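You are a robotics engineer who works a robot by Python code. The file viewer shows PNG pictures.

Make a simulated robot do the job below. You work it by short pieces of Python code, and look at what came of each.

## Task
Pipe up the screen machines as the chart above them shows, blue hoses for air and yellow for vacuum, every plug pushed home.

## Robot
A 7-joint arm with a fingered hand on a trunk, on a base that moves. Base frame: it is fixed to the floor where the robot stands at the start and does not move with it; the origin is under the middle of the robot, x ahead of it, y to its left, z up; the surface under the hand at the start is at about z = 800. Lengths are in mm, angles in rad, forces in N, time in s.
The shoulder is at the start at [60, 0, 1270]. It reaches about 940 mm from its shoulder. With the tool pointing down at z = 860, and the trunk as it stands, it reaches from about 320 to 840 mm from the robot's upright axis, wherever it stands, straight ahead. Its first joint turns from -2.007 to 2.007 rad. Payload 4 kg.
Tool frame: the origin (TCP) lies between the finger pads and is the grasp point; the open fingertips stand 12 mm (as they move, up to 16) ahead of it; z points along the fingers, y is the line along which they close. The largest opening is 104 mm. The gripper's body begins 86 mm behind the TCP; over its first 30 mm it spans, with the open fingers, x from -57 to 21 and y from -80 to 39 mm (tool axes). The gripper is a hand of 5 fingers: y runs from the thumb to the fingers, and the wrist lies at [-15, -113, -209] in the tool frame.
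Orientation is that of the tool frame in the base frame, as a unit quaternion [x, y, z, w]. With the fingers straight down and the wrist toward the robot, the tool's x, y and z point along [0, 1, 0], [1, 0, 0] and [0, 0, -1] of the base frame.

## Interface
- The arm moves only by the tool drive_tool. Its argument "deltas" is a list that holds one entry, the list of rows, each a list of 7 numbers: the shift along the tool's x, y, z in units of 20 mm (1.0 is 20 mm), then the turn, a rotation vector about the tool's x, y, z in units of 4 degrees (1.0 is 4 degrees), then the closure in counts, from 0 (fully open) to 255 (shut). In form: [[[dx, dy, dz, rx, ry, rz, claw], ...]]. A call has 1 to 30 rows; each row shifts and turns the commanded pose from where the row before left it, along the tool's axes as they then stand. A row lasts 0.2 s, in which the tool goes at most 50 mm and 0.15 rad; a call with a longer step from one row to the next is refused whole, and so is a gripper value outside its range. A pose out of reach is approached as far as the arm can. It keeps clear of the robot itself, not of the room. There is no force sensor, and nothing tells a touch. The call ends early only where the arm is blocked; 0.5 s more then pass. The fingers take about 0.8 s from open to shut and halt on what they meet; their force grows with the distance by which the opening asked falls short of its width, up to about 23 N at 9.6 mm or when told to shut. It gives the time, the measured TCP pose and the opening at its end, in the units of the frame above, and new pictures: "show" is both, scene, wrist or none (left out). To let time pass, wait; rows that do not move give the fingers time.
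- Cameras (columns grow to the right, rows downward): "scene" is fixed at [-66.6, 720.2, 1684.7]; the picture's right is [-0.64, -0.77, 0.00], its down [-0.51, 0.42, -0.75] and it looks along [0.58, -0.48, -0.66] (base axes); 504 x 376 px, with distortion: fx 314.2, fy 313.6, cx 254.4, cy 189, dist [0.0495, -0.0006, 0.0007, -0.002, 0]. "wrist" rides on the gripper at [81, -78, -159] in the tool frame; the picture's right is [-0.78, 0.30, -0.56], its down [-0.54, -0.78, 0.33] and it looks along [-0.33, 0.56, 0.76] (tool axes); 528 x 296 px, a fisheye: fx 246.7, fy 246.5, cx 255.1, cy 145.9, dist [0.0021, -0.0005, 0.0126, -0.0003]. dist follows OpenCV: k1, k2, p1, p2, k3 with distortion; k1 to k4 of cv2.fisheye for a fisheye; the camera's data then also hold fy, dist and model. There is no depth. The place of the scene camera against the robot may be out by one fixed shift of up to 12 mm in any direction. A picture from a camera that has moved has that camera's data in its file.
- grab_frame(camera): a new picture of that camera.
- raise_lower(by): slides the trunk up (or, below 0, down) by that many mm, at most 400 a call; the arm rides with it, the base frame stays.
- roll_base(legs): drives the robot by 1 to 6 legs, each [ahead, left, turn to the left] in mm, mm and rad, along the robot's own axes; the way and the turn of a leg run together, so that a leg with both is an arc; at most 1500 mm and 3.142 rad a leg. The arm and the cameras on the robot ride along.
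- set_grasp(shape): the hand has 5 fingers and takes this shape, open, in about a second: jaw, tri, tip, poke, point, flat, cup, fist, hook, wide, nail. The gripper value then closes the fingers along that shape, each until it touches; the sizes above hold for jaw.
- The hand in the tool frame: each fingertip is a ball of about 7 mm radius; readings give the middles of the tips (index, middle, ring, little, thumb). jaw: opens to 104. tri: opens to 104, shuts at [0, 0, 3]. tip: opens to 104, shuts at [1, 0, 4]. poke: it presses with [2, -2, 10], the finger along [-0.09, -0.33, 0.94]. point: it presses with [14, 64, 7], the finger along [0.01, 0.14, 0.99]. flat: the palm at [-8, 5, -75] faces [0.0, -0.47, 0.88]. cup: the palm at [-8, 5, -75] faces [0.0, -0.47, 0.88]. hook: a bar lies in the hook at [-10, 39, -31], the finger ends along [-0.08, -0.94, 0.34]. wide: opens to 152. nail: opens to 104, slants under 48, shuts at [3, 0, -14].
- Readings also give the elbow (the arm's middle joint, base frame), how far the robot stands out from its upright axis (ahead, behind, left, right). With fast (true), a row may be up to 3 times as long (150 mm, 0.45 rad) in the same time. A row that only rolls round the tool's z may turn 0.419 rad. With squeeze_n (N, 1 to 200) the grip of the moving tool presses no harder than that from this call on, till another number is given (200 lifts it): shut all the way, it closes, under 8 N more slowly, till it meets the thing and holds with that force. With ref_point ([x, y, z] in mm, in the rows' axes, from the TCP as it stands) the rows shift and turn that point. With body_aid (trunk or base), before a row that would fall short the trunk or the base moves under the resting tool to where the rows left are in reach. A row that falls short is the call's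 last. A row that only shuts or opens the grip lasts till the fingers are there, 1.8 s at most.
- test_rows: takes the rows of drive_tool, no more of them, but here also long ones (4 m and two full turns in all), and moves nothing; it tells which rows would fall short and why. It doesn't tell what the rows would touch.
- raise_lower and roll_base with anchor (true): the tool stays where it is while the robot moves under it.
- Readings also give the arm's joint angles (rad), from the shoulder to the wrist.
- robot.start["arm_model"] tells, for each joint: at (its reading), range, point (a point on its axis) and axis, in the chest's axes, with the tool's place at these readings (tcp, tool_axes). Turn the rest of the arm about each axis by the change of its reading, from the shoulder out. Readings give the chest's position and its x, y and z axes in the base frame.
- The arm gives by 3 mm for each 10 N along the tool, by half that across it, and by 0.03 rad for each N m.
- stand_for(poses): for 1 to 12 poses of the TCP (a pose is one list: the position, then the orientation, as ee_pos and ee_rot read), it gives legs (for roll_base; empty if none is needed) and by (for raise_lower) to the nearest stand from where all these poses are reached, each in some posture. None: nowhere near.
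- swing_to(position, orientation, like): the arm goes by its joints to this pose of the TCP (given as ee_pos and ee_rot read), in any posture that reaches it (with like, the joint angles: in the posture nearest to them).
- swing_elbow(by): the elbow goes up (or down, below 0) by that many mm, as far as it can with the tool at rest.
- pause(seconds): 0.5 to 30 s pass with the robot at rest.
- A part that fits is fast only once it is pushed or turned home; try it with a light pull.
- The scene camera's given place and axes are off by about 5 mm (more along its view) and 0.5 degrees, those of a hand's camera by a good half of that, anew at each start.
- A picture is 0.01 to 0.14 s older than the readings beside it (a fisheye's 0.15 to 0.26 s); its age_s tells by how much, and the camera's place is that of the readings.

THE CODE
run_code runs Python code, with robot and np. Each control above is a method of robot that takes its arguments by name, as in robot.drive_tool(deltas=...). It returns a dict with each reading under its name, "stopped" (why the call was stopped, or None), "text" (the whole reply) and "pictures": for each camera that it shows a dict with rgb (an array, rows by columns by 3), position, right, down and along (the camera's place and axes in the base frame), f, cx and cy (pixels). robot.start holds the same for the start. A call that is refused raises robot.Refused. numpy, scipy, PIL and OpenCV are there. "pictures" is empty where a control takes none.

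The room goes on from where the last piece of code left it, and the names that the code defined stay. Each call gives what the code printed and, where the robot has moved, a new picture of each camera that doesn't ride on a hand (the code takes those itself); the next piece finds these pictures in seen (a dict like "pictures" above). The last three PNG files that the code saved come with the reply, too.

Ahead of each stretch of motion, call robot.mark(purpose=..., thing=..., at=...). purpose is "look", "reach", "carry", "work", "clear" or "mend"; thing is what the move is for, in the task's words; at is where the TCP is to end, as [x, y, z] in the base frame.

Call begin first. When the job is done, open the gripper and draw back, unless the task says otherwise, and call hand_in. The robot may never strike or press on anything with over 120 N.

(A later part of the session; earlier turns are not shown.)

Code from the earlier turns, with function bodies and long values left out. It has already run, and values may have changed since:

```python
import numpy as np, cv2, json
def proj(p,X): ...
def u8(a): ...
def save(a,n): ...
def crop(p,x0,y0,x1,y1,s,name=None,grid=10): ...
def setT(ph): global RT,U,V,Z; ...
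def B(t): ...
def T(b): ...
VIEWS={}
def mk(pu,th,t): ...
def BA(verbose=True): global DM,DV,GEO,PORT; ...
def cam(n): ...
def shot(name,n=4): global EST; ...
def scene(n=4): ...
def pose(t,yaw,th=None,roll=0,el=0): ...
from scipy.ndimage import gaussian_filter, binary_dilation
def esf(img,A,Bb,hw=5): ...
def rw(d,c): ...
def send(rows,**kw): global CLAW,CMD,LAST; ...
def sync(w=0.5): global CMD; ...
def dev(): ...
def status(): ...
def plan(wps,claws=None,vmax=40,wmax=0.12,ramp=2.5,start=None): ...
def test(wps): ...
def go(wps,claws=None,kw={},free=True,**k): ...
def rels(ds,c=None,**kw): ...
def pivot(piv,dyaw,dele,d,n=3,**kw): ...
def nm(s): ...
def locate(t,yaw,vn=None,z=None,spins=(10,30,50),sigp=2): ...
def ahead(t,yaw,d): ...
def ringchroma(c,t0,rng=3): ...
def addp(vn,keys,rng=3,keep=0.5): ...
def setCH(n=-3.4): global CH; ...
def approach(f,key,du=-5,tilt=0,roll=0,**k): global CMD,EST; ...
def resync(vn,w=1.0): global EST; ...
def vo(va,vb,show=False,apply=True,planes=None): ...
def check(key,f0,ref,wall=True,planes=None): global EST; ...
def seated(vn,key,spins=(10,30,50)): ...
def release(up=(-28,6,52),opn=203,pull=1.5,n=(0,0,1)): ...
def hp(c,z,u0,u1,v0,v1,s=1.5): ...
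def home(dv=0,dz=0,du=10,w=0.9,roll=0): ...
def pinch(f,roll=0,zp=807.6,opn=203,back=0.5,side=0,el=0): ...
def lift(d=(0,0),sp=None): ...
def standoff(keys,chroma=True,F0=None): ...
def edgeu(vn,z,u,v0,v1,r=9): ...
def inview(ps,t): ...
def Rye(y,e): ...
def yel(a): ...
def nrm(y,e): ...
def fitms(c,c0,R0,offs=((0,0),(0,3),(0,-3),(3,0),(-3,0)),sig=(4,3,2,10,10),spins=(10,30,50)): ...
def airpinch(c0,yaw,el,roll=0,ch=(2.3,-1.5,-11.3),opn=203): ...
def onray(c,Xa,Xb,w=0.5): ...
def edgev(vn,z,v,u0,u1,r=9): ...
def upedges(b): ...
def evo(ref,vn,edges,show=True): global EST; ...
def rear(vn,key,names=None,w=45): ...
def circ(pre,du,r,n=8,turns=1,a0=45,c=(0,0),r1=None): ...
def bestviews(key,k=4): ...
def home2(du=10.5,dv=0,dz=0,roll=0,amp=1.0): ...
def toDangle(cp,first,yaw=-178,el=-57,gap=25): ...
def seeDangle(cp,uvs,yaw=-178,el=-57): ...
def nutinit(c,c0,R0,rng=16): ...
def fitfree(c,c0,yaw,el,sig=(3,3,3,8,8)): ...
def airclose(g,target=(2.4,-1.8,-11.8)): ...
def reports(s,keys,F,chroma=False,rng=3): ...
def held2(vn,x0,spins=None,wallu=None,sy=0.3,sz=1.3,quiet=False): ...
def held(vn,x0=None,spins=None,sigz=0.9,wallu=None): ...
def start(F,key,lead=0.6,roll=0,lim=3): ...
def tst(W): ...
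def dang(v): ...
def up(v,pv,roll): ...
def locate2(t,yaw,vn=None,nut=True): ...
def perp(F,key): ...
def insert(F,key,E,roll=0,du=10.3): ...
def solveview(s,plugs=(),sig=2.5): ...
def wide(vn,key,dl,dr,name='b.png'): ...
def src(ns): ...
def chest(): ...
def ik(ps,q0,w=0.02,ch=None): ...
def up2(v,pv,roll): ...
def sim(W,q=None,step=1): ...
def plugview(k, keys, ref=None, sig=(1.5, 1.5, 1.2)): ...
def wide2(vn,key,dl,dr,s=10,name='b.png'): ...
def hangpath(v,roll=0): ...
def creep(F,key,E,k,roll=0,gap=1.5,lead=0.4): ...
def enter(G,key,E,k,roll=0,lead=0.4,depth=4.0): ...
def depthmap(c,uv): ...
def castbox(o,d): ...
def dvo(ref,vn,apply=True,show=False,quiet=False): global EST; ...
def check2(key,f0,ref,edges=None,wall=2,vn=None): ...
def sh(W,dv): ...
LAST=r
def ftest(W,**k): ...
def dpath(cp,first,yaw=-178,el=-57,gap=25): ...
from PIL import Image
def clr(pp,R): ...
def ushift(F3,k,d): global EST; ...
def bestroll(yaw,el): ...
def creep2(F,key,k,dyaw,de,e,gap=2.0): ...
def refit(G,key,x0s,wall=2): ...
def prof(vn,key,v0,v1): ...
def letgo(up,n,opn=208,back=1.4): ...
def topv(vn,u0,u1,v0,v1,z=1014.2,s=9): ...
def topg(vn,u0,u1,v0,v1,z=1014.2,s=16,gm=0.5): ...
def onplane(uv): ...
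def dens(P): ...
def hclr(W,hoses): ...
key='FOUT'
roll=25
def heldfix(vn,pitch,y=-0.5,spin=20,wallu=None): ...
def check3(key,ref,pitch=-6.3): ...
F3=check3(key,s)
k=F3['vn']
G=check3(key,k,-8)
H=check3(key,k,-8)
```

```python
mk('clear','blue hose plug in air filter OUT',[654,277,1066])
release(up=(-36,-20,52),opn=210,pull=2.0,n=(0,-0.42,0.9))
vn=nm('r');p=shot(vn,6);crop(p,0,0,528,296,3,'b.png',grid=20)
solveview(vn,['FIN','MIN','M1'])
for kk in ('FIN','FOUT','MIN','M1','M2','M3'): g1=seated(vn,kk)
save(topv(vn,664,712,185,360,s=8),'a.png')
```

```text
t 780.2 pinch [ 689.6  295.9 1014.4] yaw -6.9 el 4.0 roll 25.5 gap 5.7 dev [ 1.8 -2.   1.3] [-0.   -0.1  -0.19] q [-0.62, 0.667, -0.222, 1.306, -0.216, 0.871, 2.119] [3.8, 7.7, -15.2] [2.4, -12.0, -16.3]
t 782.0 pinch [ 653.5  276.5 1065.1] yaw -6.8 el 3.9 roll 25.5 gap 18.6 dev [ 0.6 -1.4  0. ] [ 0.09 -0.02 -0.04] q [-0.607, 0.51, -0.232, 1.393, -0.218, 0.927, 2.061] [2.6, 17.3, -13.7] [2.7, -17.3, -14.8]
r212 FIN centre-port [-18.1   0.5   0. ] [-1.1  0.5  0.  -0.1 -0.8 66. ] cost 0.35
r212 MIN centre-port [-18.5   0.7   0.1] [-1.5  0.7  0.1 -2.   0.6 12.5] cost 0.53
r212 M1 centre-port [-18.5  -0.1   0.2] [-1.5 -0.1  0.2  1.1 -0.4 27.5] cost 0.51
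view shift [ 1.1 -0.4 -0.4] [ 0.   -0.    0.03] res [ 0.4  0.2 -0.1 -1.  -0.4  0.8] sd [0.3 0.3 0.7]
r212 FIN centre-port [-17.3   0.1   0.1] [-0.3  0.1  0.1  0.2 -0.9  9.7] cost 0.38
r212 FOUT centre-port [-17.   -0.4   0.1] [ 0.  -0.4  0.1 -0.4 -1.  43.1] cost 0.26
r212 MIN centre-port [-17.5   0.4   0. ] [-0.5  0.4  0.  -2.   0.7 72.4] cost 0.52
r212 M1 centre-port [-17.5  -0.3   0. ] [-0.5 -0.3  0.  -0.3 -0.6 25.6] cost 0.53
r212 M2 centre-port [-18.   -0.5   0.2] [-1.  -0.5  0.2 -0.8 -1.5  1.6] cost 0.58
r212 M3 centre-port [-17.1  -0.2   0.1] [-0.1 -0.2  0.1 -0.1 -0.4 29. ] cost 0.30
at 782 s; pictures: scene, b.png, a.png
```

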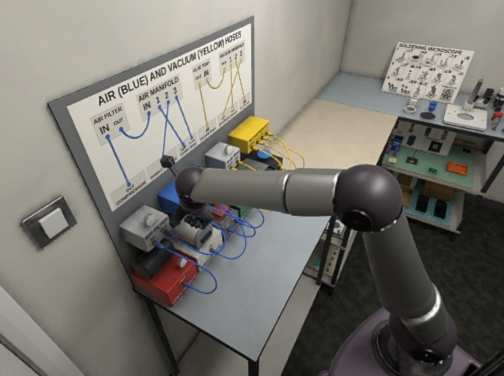

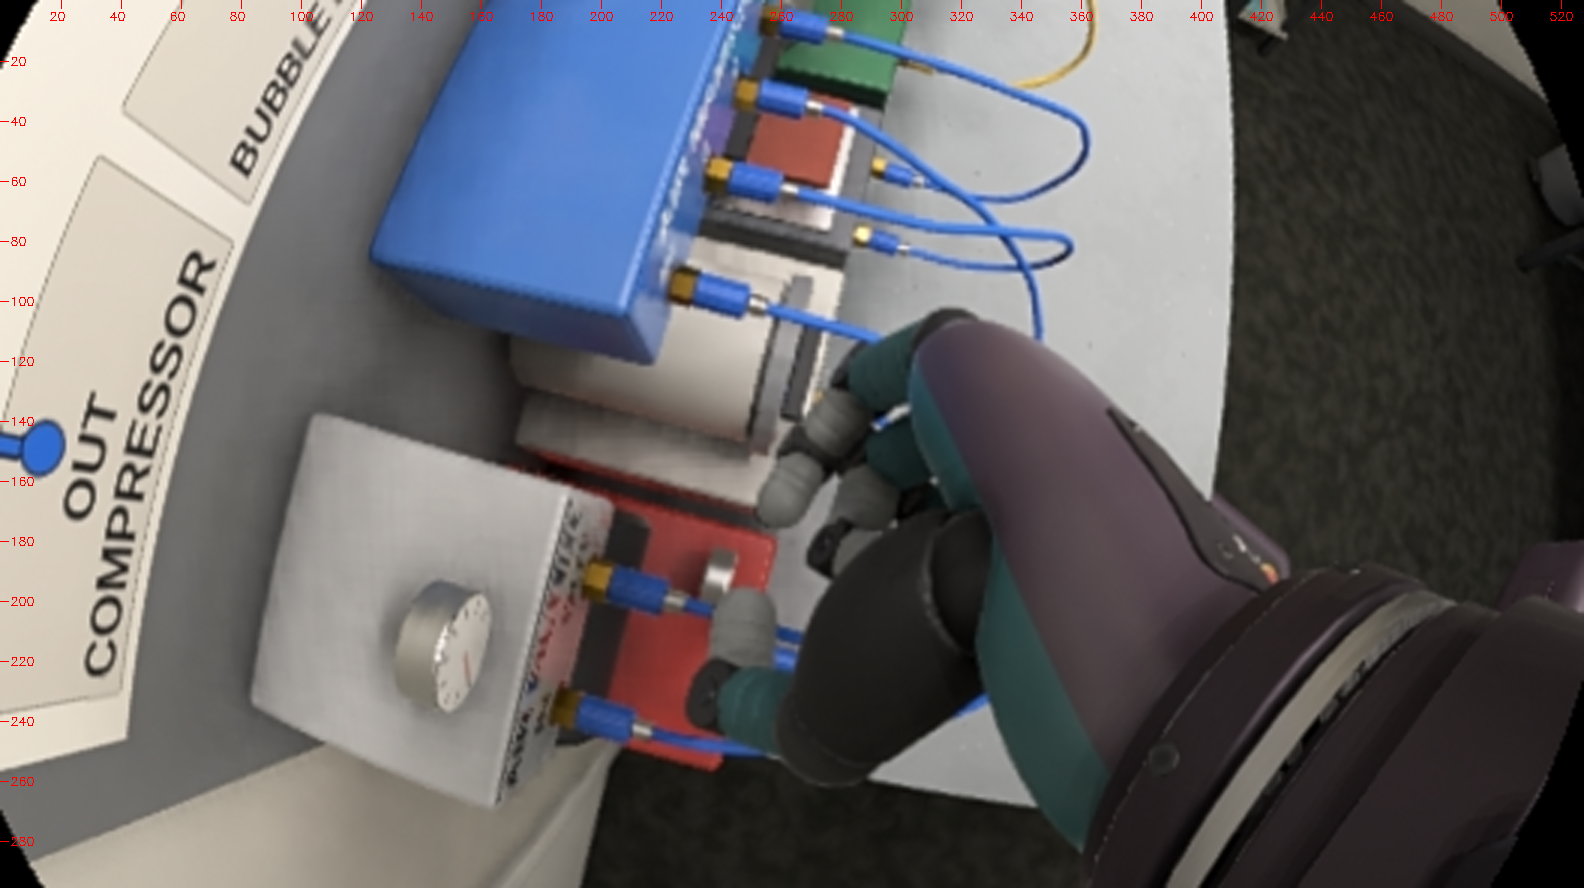

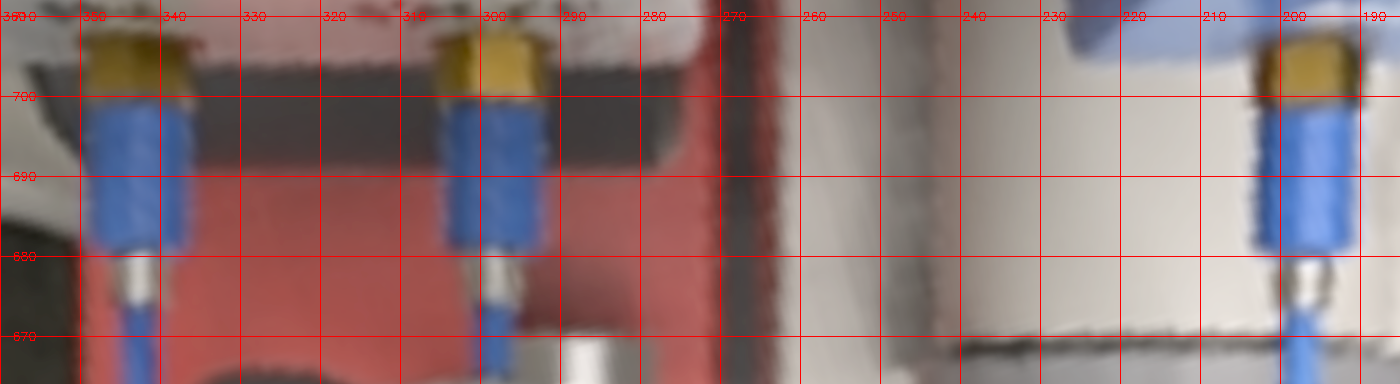

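```python
from scipy.ndimage import map_coordinates
def axprof(vn,key,dz=3.0):
    c=cam(vn);t=T(PORT[key]);us=np.arange(t[0]-42,t[0]+2,0.1)
    o=T(c['position'])-t;o[0]=0;o/=np.linalg.norm(o);sd=np.cross(o,[1,0,0])
    P=np.array([[B(np.r_[u,t[1:]]+o*dz+sd*w) for w in np.linspace(-2,2,5)] for u in us]);uv=proj(c,P.reshape(-1,3))
    I=np.stack([map_coordinates(c['rgb'][...,j].astype(float),uv.T[::-1],order=3).reshape(len(us),5).mean(1) for j in range(3)],1)
    bl=(I[:,2]-I[:,0])/(I.sum(1)+20);x=us-t[0];out=[]
    for a,b,sg in ((-37,-30,-1),(-30,-23,1),(-12,-5,-1)):
        m=(x>a)&(x<b);g=np.gradient(gaussian_filter(bl,4))*sg;g=np.where(m,np.maximum(g,0),0)**2;out.append((g*x).sum()/g.sum())
    return np.array(out)
for vv in ('r193','s198','r202','r212'):
    print(vv,{kk:axprof(vv,kk).round(1).tolist() for kk in ('MIN','M1','M2','M3') if not(kk=='MIN' and vv in('r193','s198'))})
print({kk:axprof('r212',kk).round(1).tolist() for kk in ('FIN','FOUT')})
save(topg('r212',666,712,62,165,s=13,gm=0.7),'a.png')
```

```text
r193 {'M1': [-33.7, -26.6, -8.9], 'M2': [-34.0, -26.9, -9.4], 'M3': [-33.5, -26.4, -7.8]}
s198 {'M1': [-33.4, -26.4, -7.4], 'M2': [-33.5, -26.5, -8.2], 'M3': [-32.6, -25.2, -7.3]}
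r202 {'MIN': [-34.0, -27.3, -9.8], 'M1': [-34.6, -27.2, -8.4], 'M2': [-34.3, -26.8, -9.4], 'M3': [-34.1, -26.5, -7.5]}
r212 {'MIN': [-33.7, -26.7, -7.8], 'M1': [-33.0, -26.2, -7.7], 'M2': [-33.4, -26.6, -8.1], 'M3': [-33.2, -25.9, -6.9]}
{'FIN': [-33.0, -26.0, -7.1], 'FOUT': [-32.8, -25.6, -7.6]}
at 782 s; pictures: a.png
```

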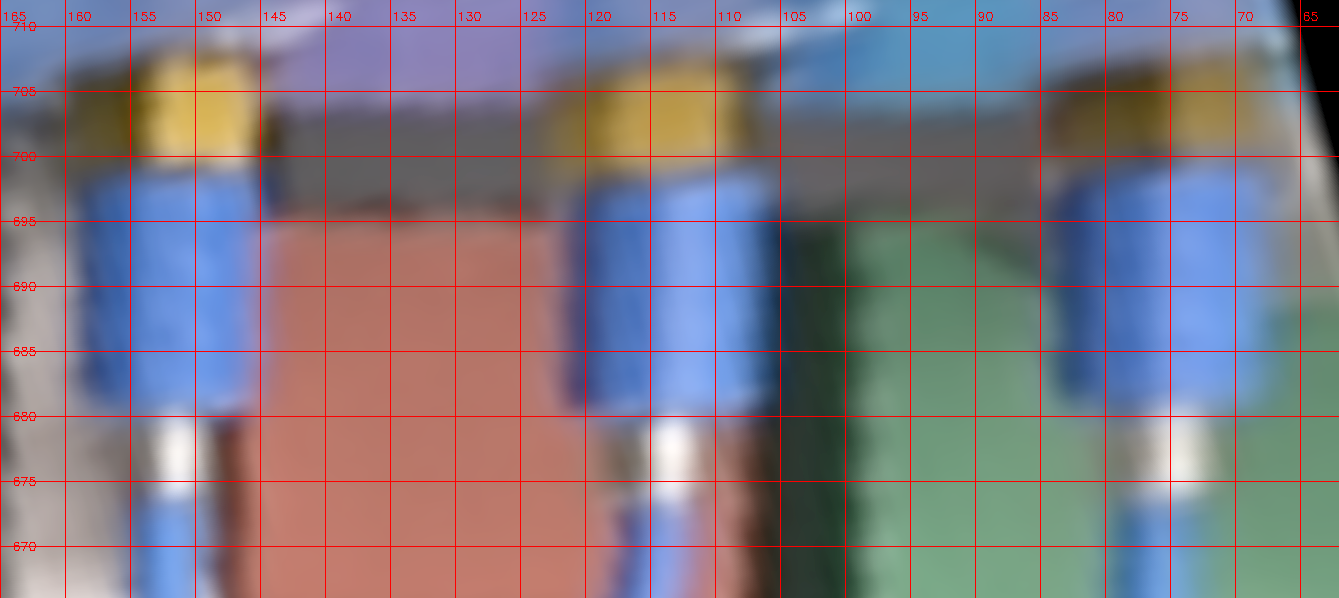

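```python
W=[pose([590,262,1112],-6,el=3,roll=20),pose([400,170,1150],-4,el=0,roll=4)]
print(ftest(W,vmax=40));
mk('clear','hand clear of the hoses',[400,170,1150])
go(W,[170,0],vmax=40,wmax=0.12)
vn=nm('f');c=shot(vn,8);crop(c,0,0,528,296,3,'b.png',grid=40)
p=scene(8);Image.fromarray(u8(p['rgb'][0:330,40:340])).resize((1500,1650),Image.LANCZOS).save('a.png')
```

```text
ok
t 785.4 pinch [ 397.6  171.4 1150.1] yaw -4.2 el -0.2 roll 4.1 gap 96.7 dev [-2.4  1.4  0.1] [ 0.11  0.18 -0.25] q [-0.721, -0.234, -0.283, 2.023, -0.752, 1.192, 2.096] [-0.2, 57.9, 2.4] [0.0, -60.4, 2.3]
at 792 s; pictures: scene, b.png, a.png
```

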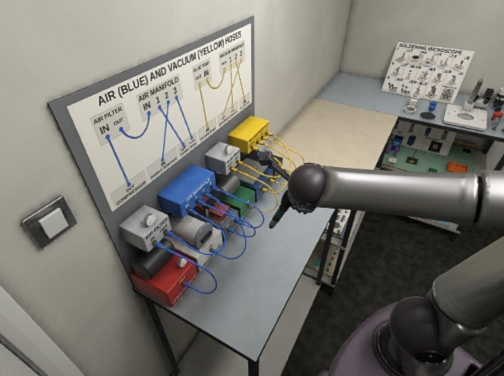

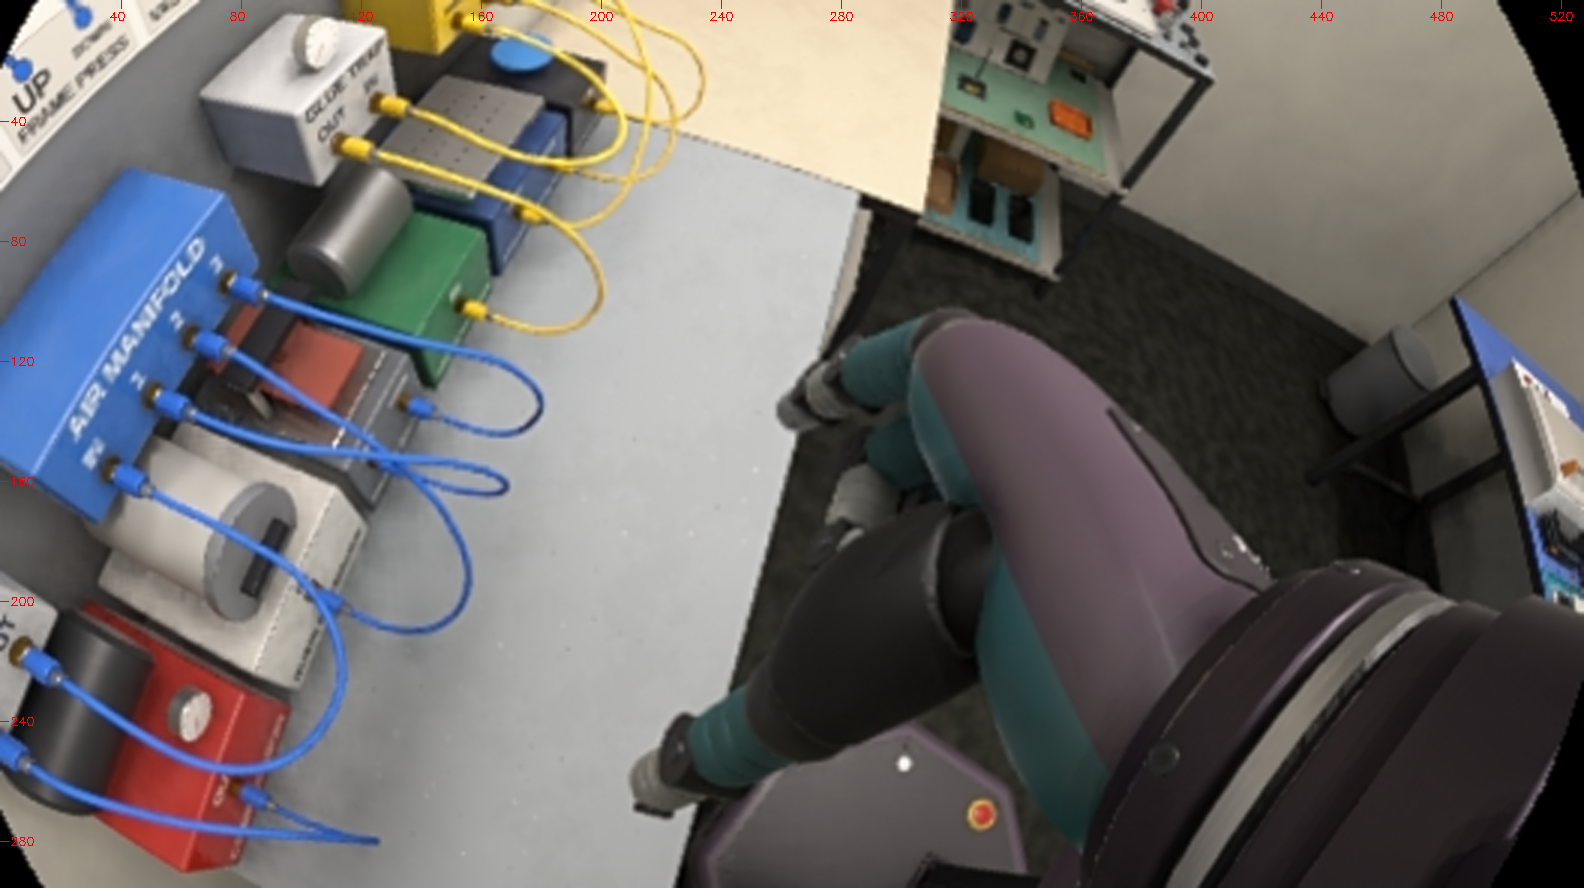

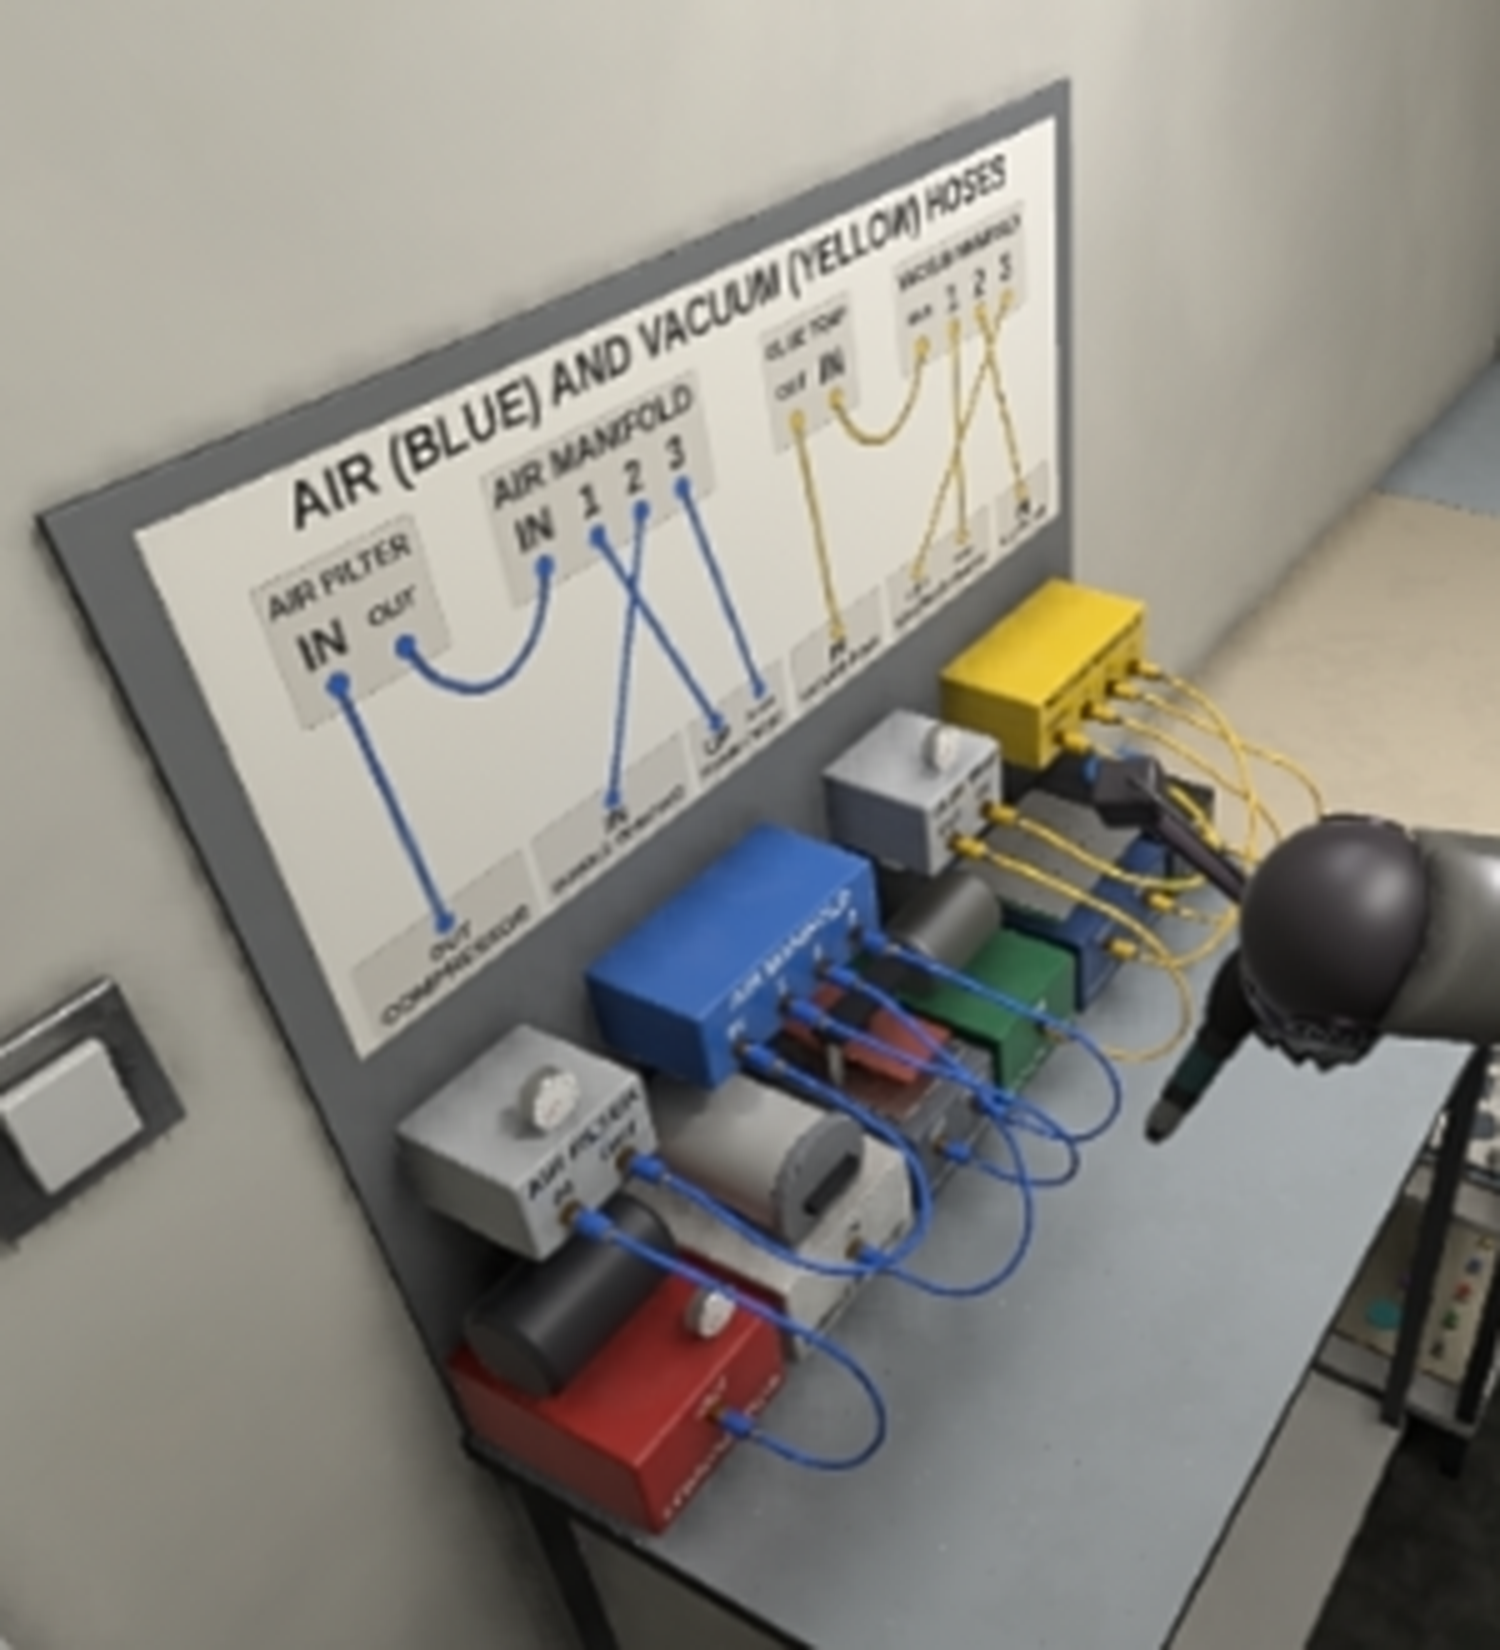

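```python
def z_(vv,box,s): 
    x0,y0,x1,y1=box;return u8(255*(cv2.resize(VIEWS[vv]['rgb'][y0:y1,x0:x1].astype(np.float32),None,fx=s,fy=s,interpolation=cv2.INTER_CUBIC).clip(0,255)/255)**0.8)
save(np.hstack([z_('s173',(210,30,290,155),8),z_(vn,(100,0,215,125),8)]),'a.png')
for vv,ks in (('s173',['PUMP','LEFT','RIGHT','SUC','TOUT','TIN','MAIN']),('r182',['MAIN','V1','V2','V3'])):
    for kk in ks:
        try: seated(vv,kk)
        except Exception as e_: print(kk,'n/a')
print(LAST['finger_gap'])
```

```text
s173 PUMP centre-port [-15.2  -1.5   0.1] [ 1.8 -1.5  0.1  0.6 -0.3 -9.1] cost 0.61
s173 LEFT centre-port [-16.9  -0.2  -0.1] [ 0.1 -0.2 -0.1 -0.6 -0.1 16.5] cost 0.25
s173 RIGHT centre-port [-17.2  -0.6  -0. ] [-0.2 -0.6 -0.  -0.8  0.1 16.3] cost 0.22
s173 SUC centre-port [-16.4   0.2   0. ] [ 0.6  0.2  0.  -0.3  0.  25.2] cost 0.56
s173 TOUT centre-port [-18.5   0.5   0. ] [-1.5  0.5  0.  -1.3 -0.6 -2.7] cost 0.80
s173 TIN centre-port [-17.2  -0.6  -0.1] [-0.2 -0.6 -0.1 -2.   1.1 27. ] cost 0.61
s173 MAIN centre-port [-17.5   0.1   0.3] [-0.5  0.1  0.3 -0.7  0.9  5.4] cost 0.65
r182 MAIN centre-port [-17.4   1.9   0. ] [-0.4  1.9  0.  -0.3  0.1 13.3] cost 0.60
r182 V1 centre-port [-17.5  -0.5   0. ] [-0.5 -0.5  0.  -0.3  0.4 -0.1] cost 0.86
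r182 V2 centre-port [-17.9  -1.1   0.1] [-0.9 -1.1  0.1 -1.8  0.4 28.5] cost 1.29
r182 V3 centre-port [-17.4   8.1  -0. ] [-0.4  8.1 -0.  -0.3  0.2 56.4] cost 0.74
96.7
at 792 s; pictures: a.png
```

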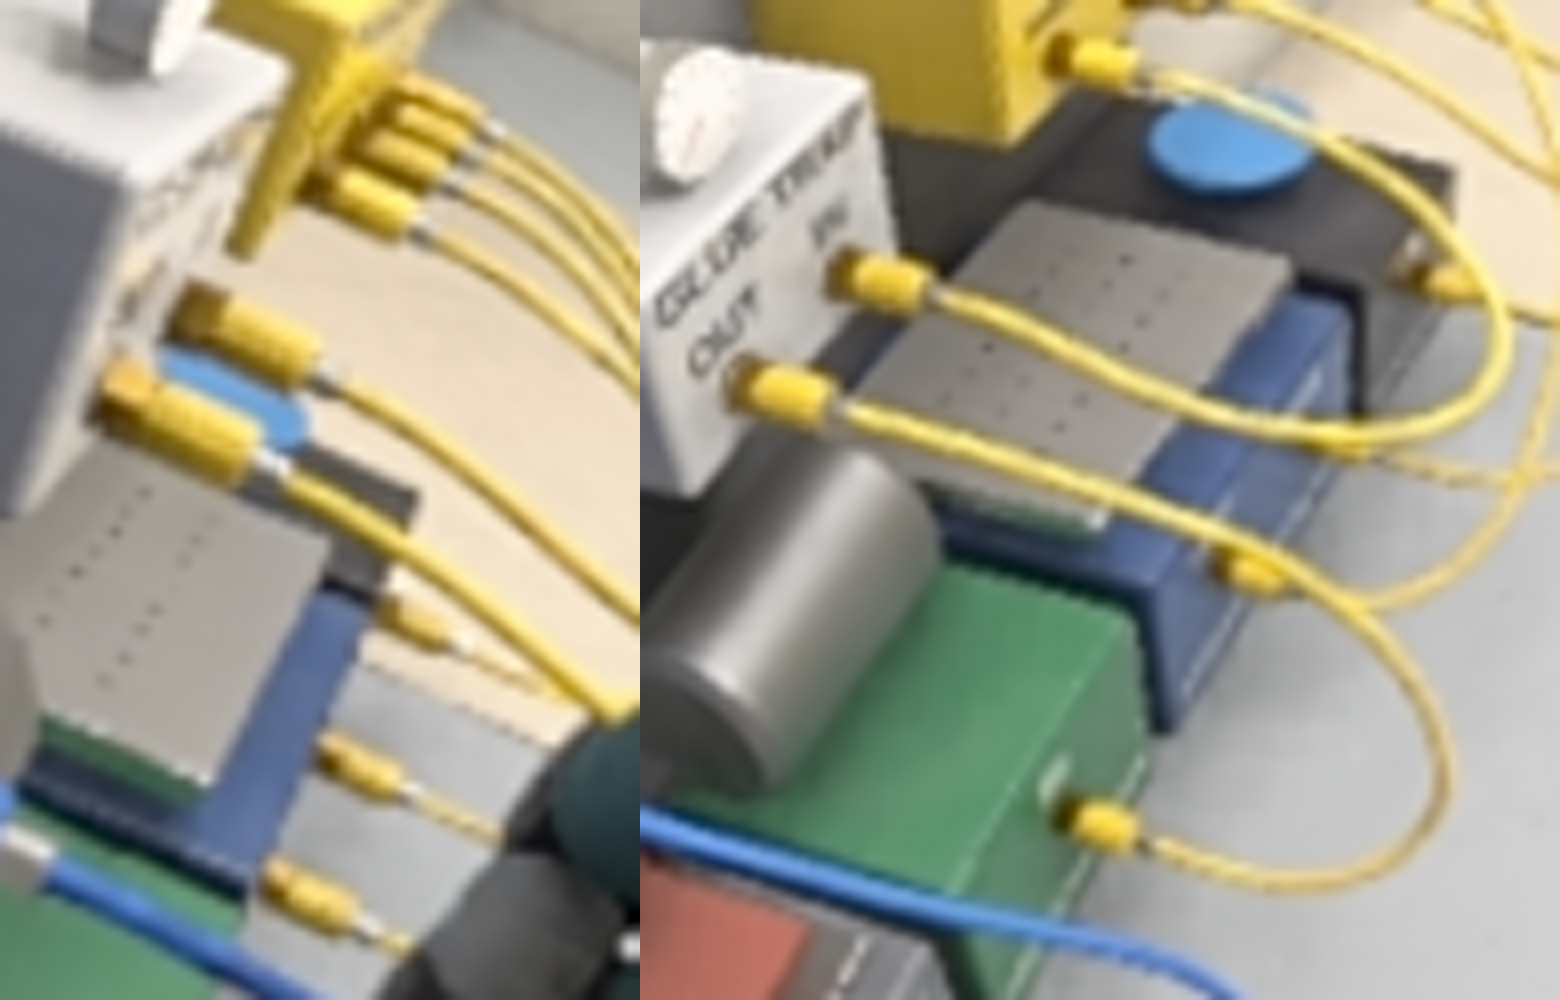

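```python
t=T(PORT['TOUT']);print(t,T(PORT['TIN']))
cand=[]
for vv in VIEWS:
    try:
        c=cam(vv);uv=proj(c,PORT['TOUT']-17*U);d_=np.linalg.norm(c['position']-PORT['TOUT'])
        n_=int(''.join(ch for ch in vv if ch.isdigit()))
        if 10<uv[0]<518 and 10<uv[1]<286 and n_>118 and d_<330: cand.append((vv,int(d_),int(T(c['position'])[0])))
    except Exception as e_: pass
print(cand)
```

```text
[ 706.33994545  -41.32442626 1014.21421493] [ 706.33994545  -85.40679473 1014.21421493]
[('k119', 169, 715), ('k120', 170, 713), ('k121', 171, 715), ('k122', 171, 716), ('k123', 171, 725), ('r124', 221, 686), ('r133', 96, 633), ('s137', 191, 656), ('k138', 187, 693), ('k139', 187, 698), ('k140', 186, 703), ('k141', 187, 710), ('r142', 238, 676), ('s173', 319, 657), ('k174', 314, 694), ('k175', 316, 692), ('k176', 316, 699), ('k177', 316, 705), ('k178', 316, 707), ('k179', 316, 707), ('k180', 316, 707), ('k181', 316, 706)]
at 792 s; pictures: none, as the robot has not moved
```

```python
for vv in ('r142','s173','k174','k177','k181','r182','k187','k199'):
    print(vv,{kk:axprof(vv,kk).round(1).tolist() for kk in ('TOUT','TIN')} if False else '',end='')
save(np.vstack([topg(vv,666,712,-105,-22,s=9,gm=0.9) for vv in ('r142','k174','k181')]),'a.png')
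for vv in ('r142','k141'):
    for kk in ('TOUT','TIN'): seated(vv,kk)
```

```text
r142 s173 k174 k177 k181 r182 k187 k199 r142 TOUT centre-port [-19.   -0.4   0.2] [-2.  -0.4  0.2 -2.   0.8 -3.1] cost 0.49
r142 TIN centre-port [-19.   -0.7   0.1] [-2.  -0.7  0.1 -1.5  0.4 30.7] cost 0.51
k141 TOUT centre-port [-18.6  -1.8   0.2] [-1.6 -1.8  0.2 -2.  -0.5 -5.1] cost 0.74
k141 TIN centre-port [-16.6  -1.3   0. ] [ 0.4 -1.3  0.  -2.4 -0.3 34.1] cost 0.98
at 792 s; pictures: a.png
```

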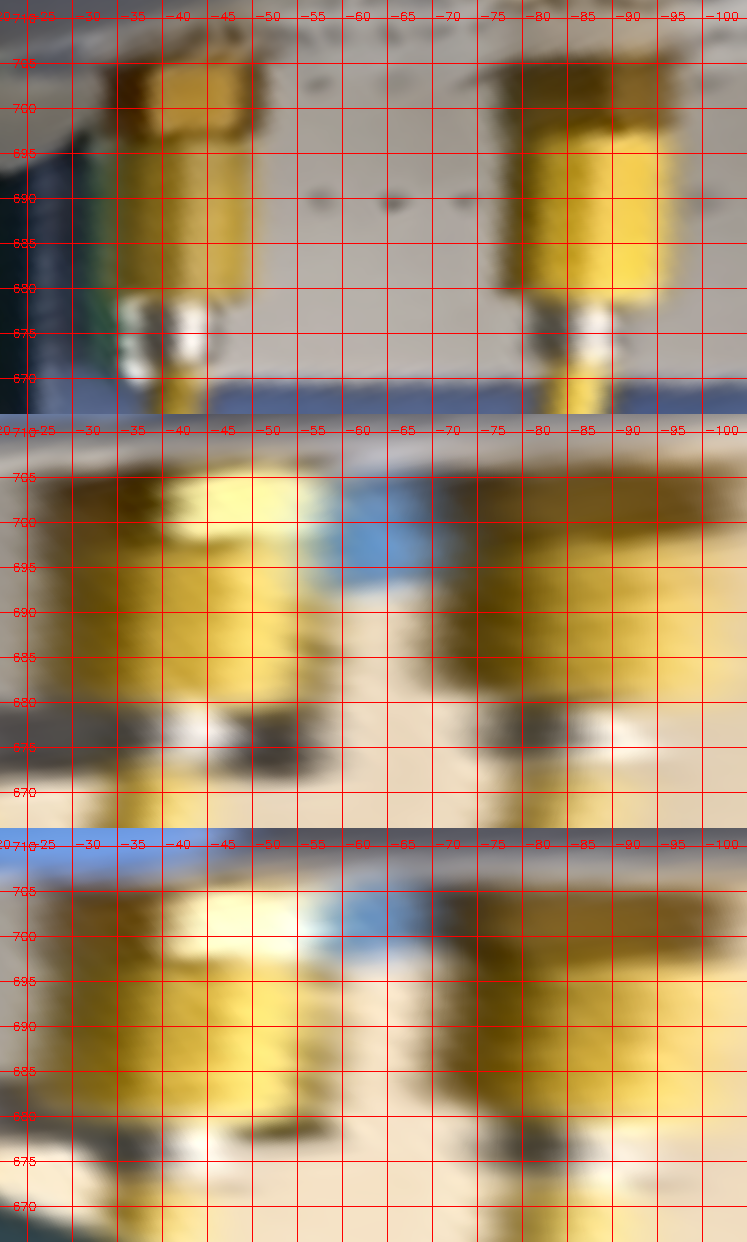

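Request:
hand_in()

```text
Handed in.
```

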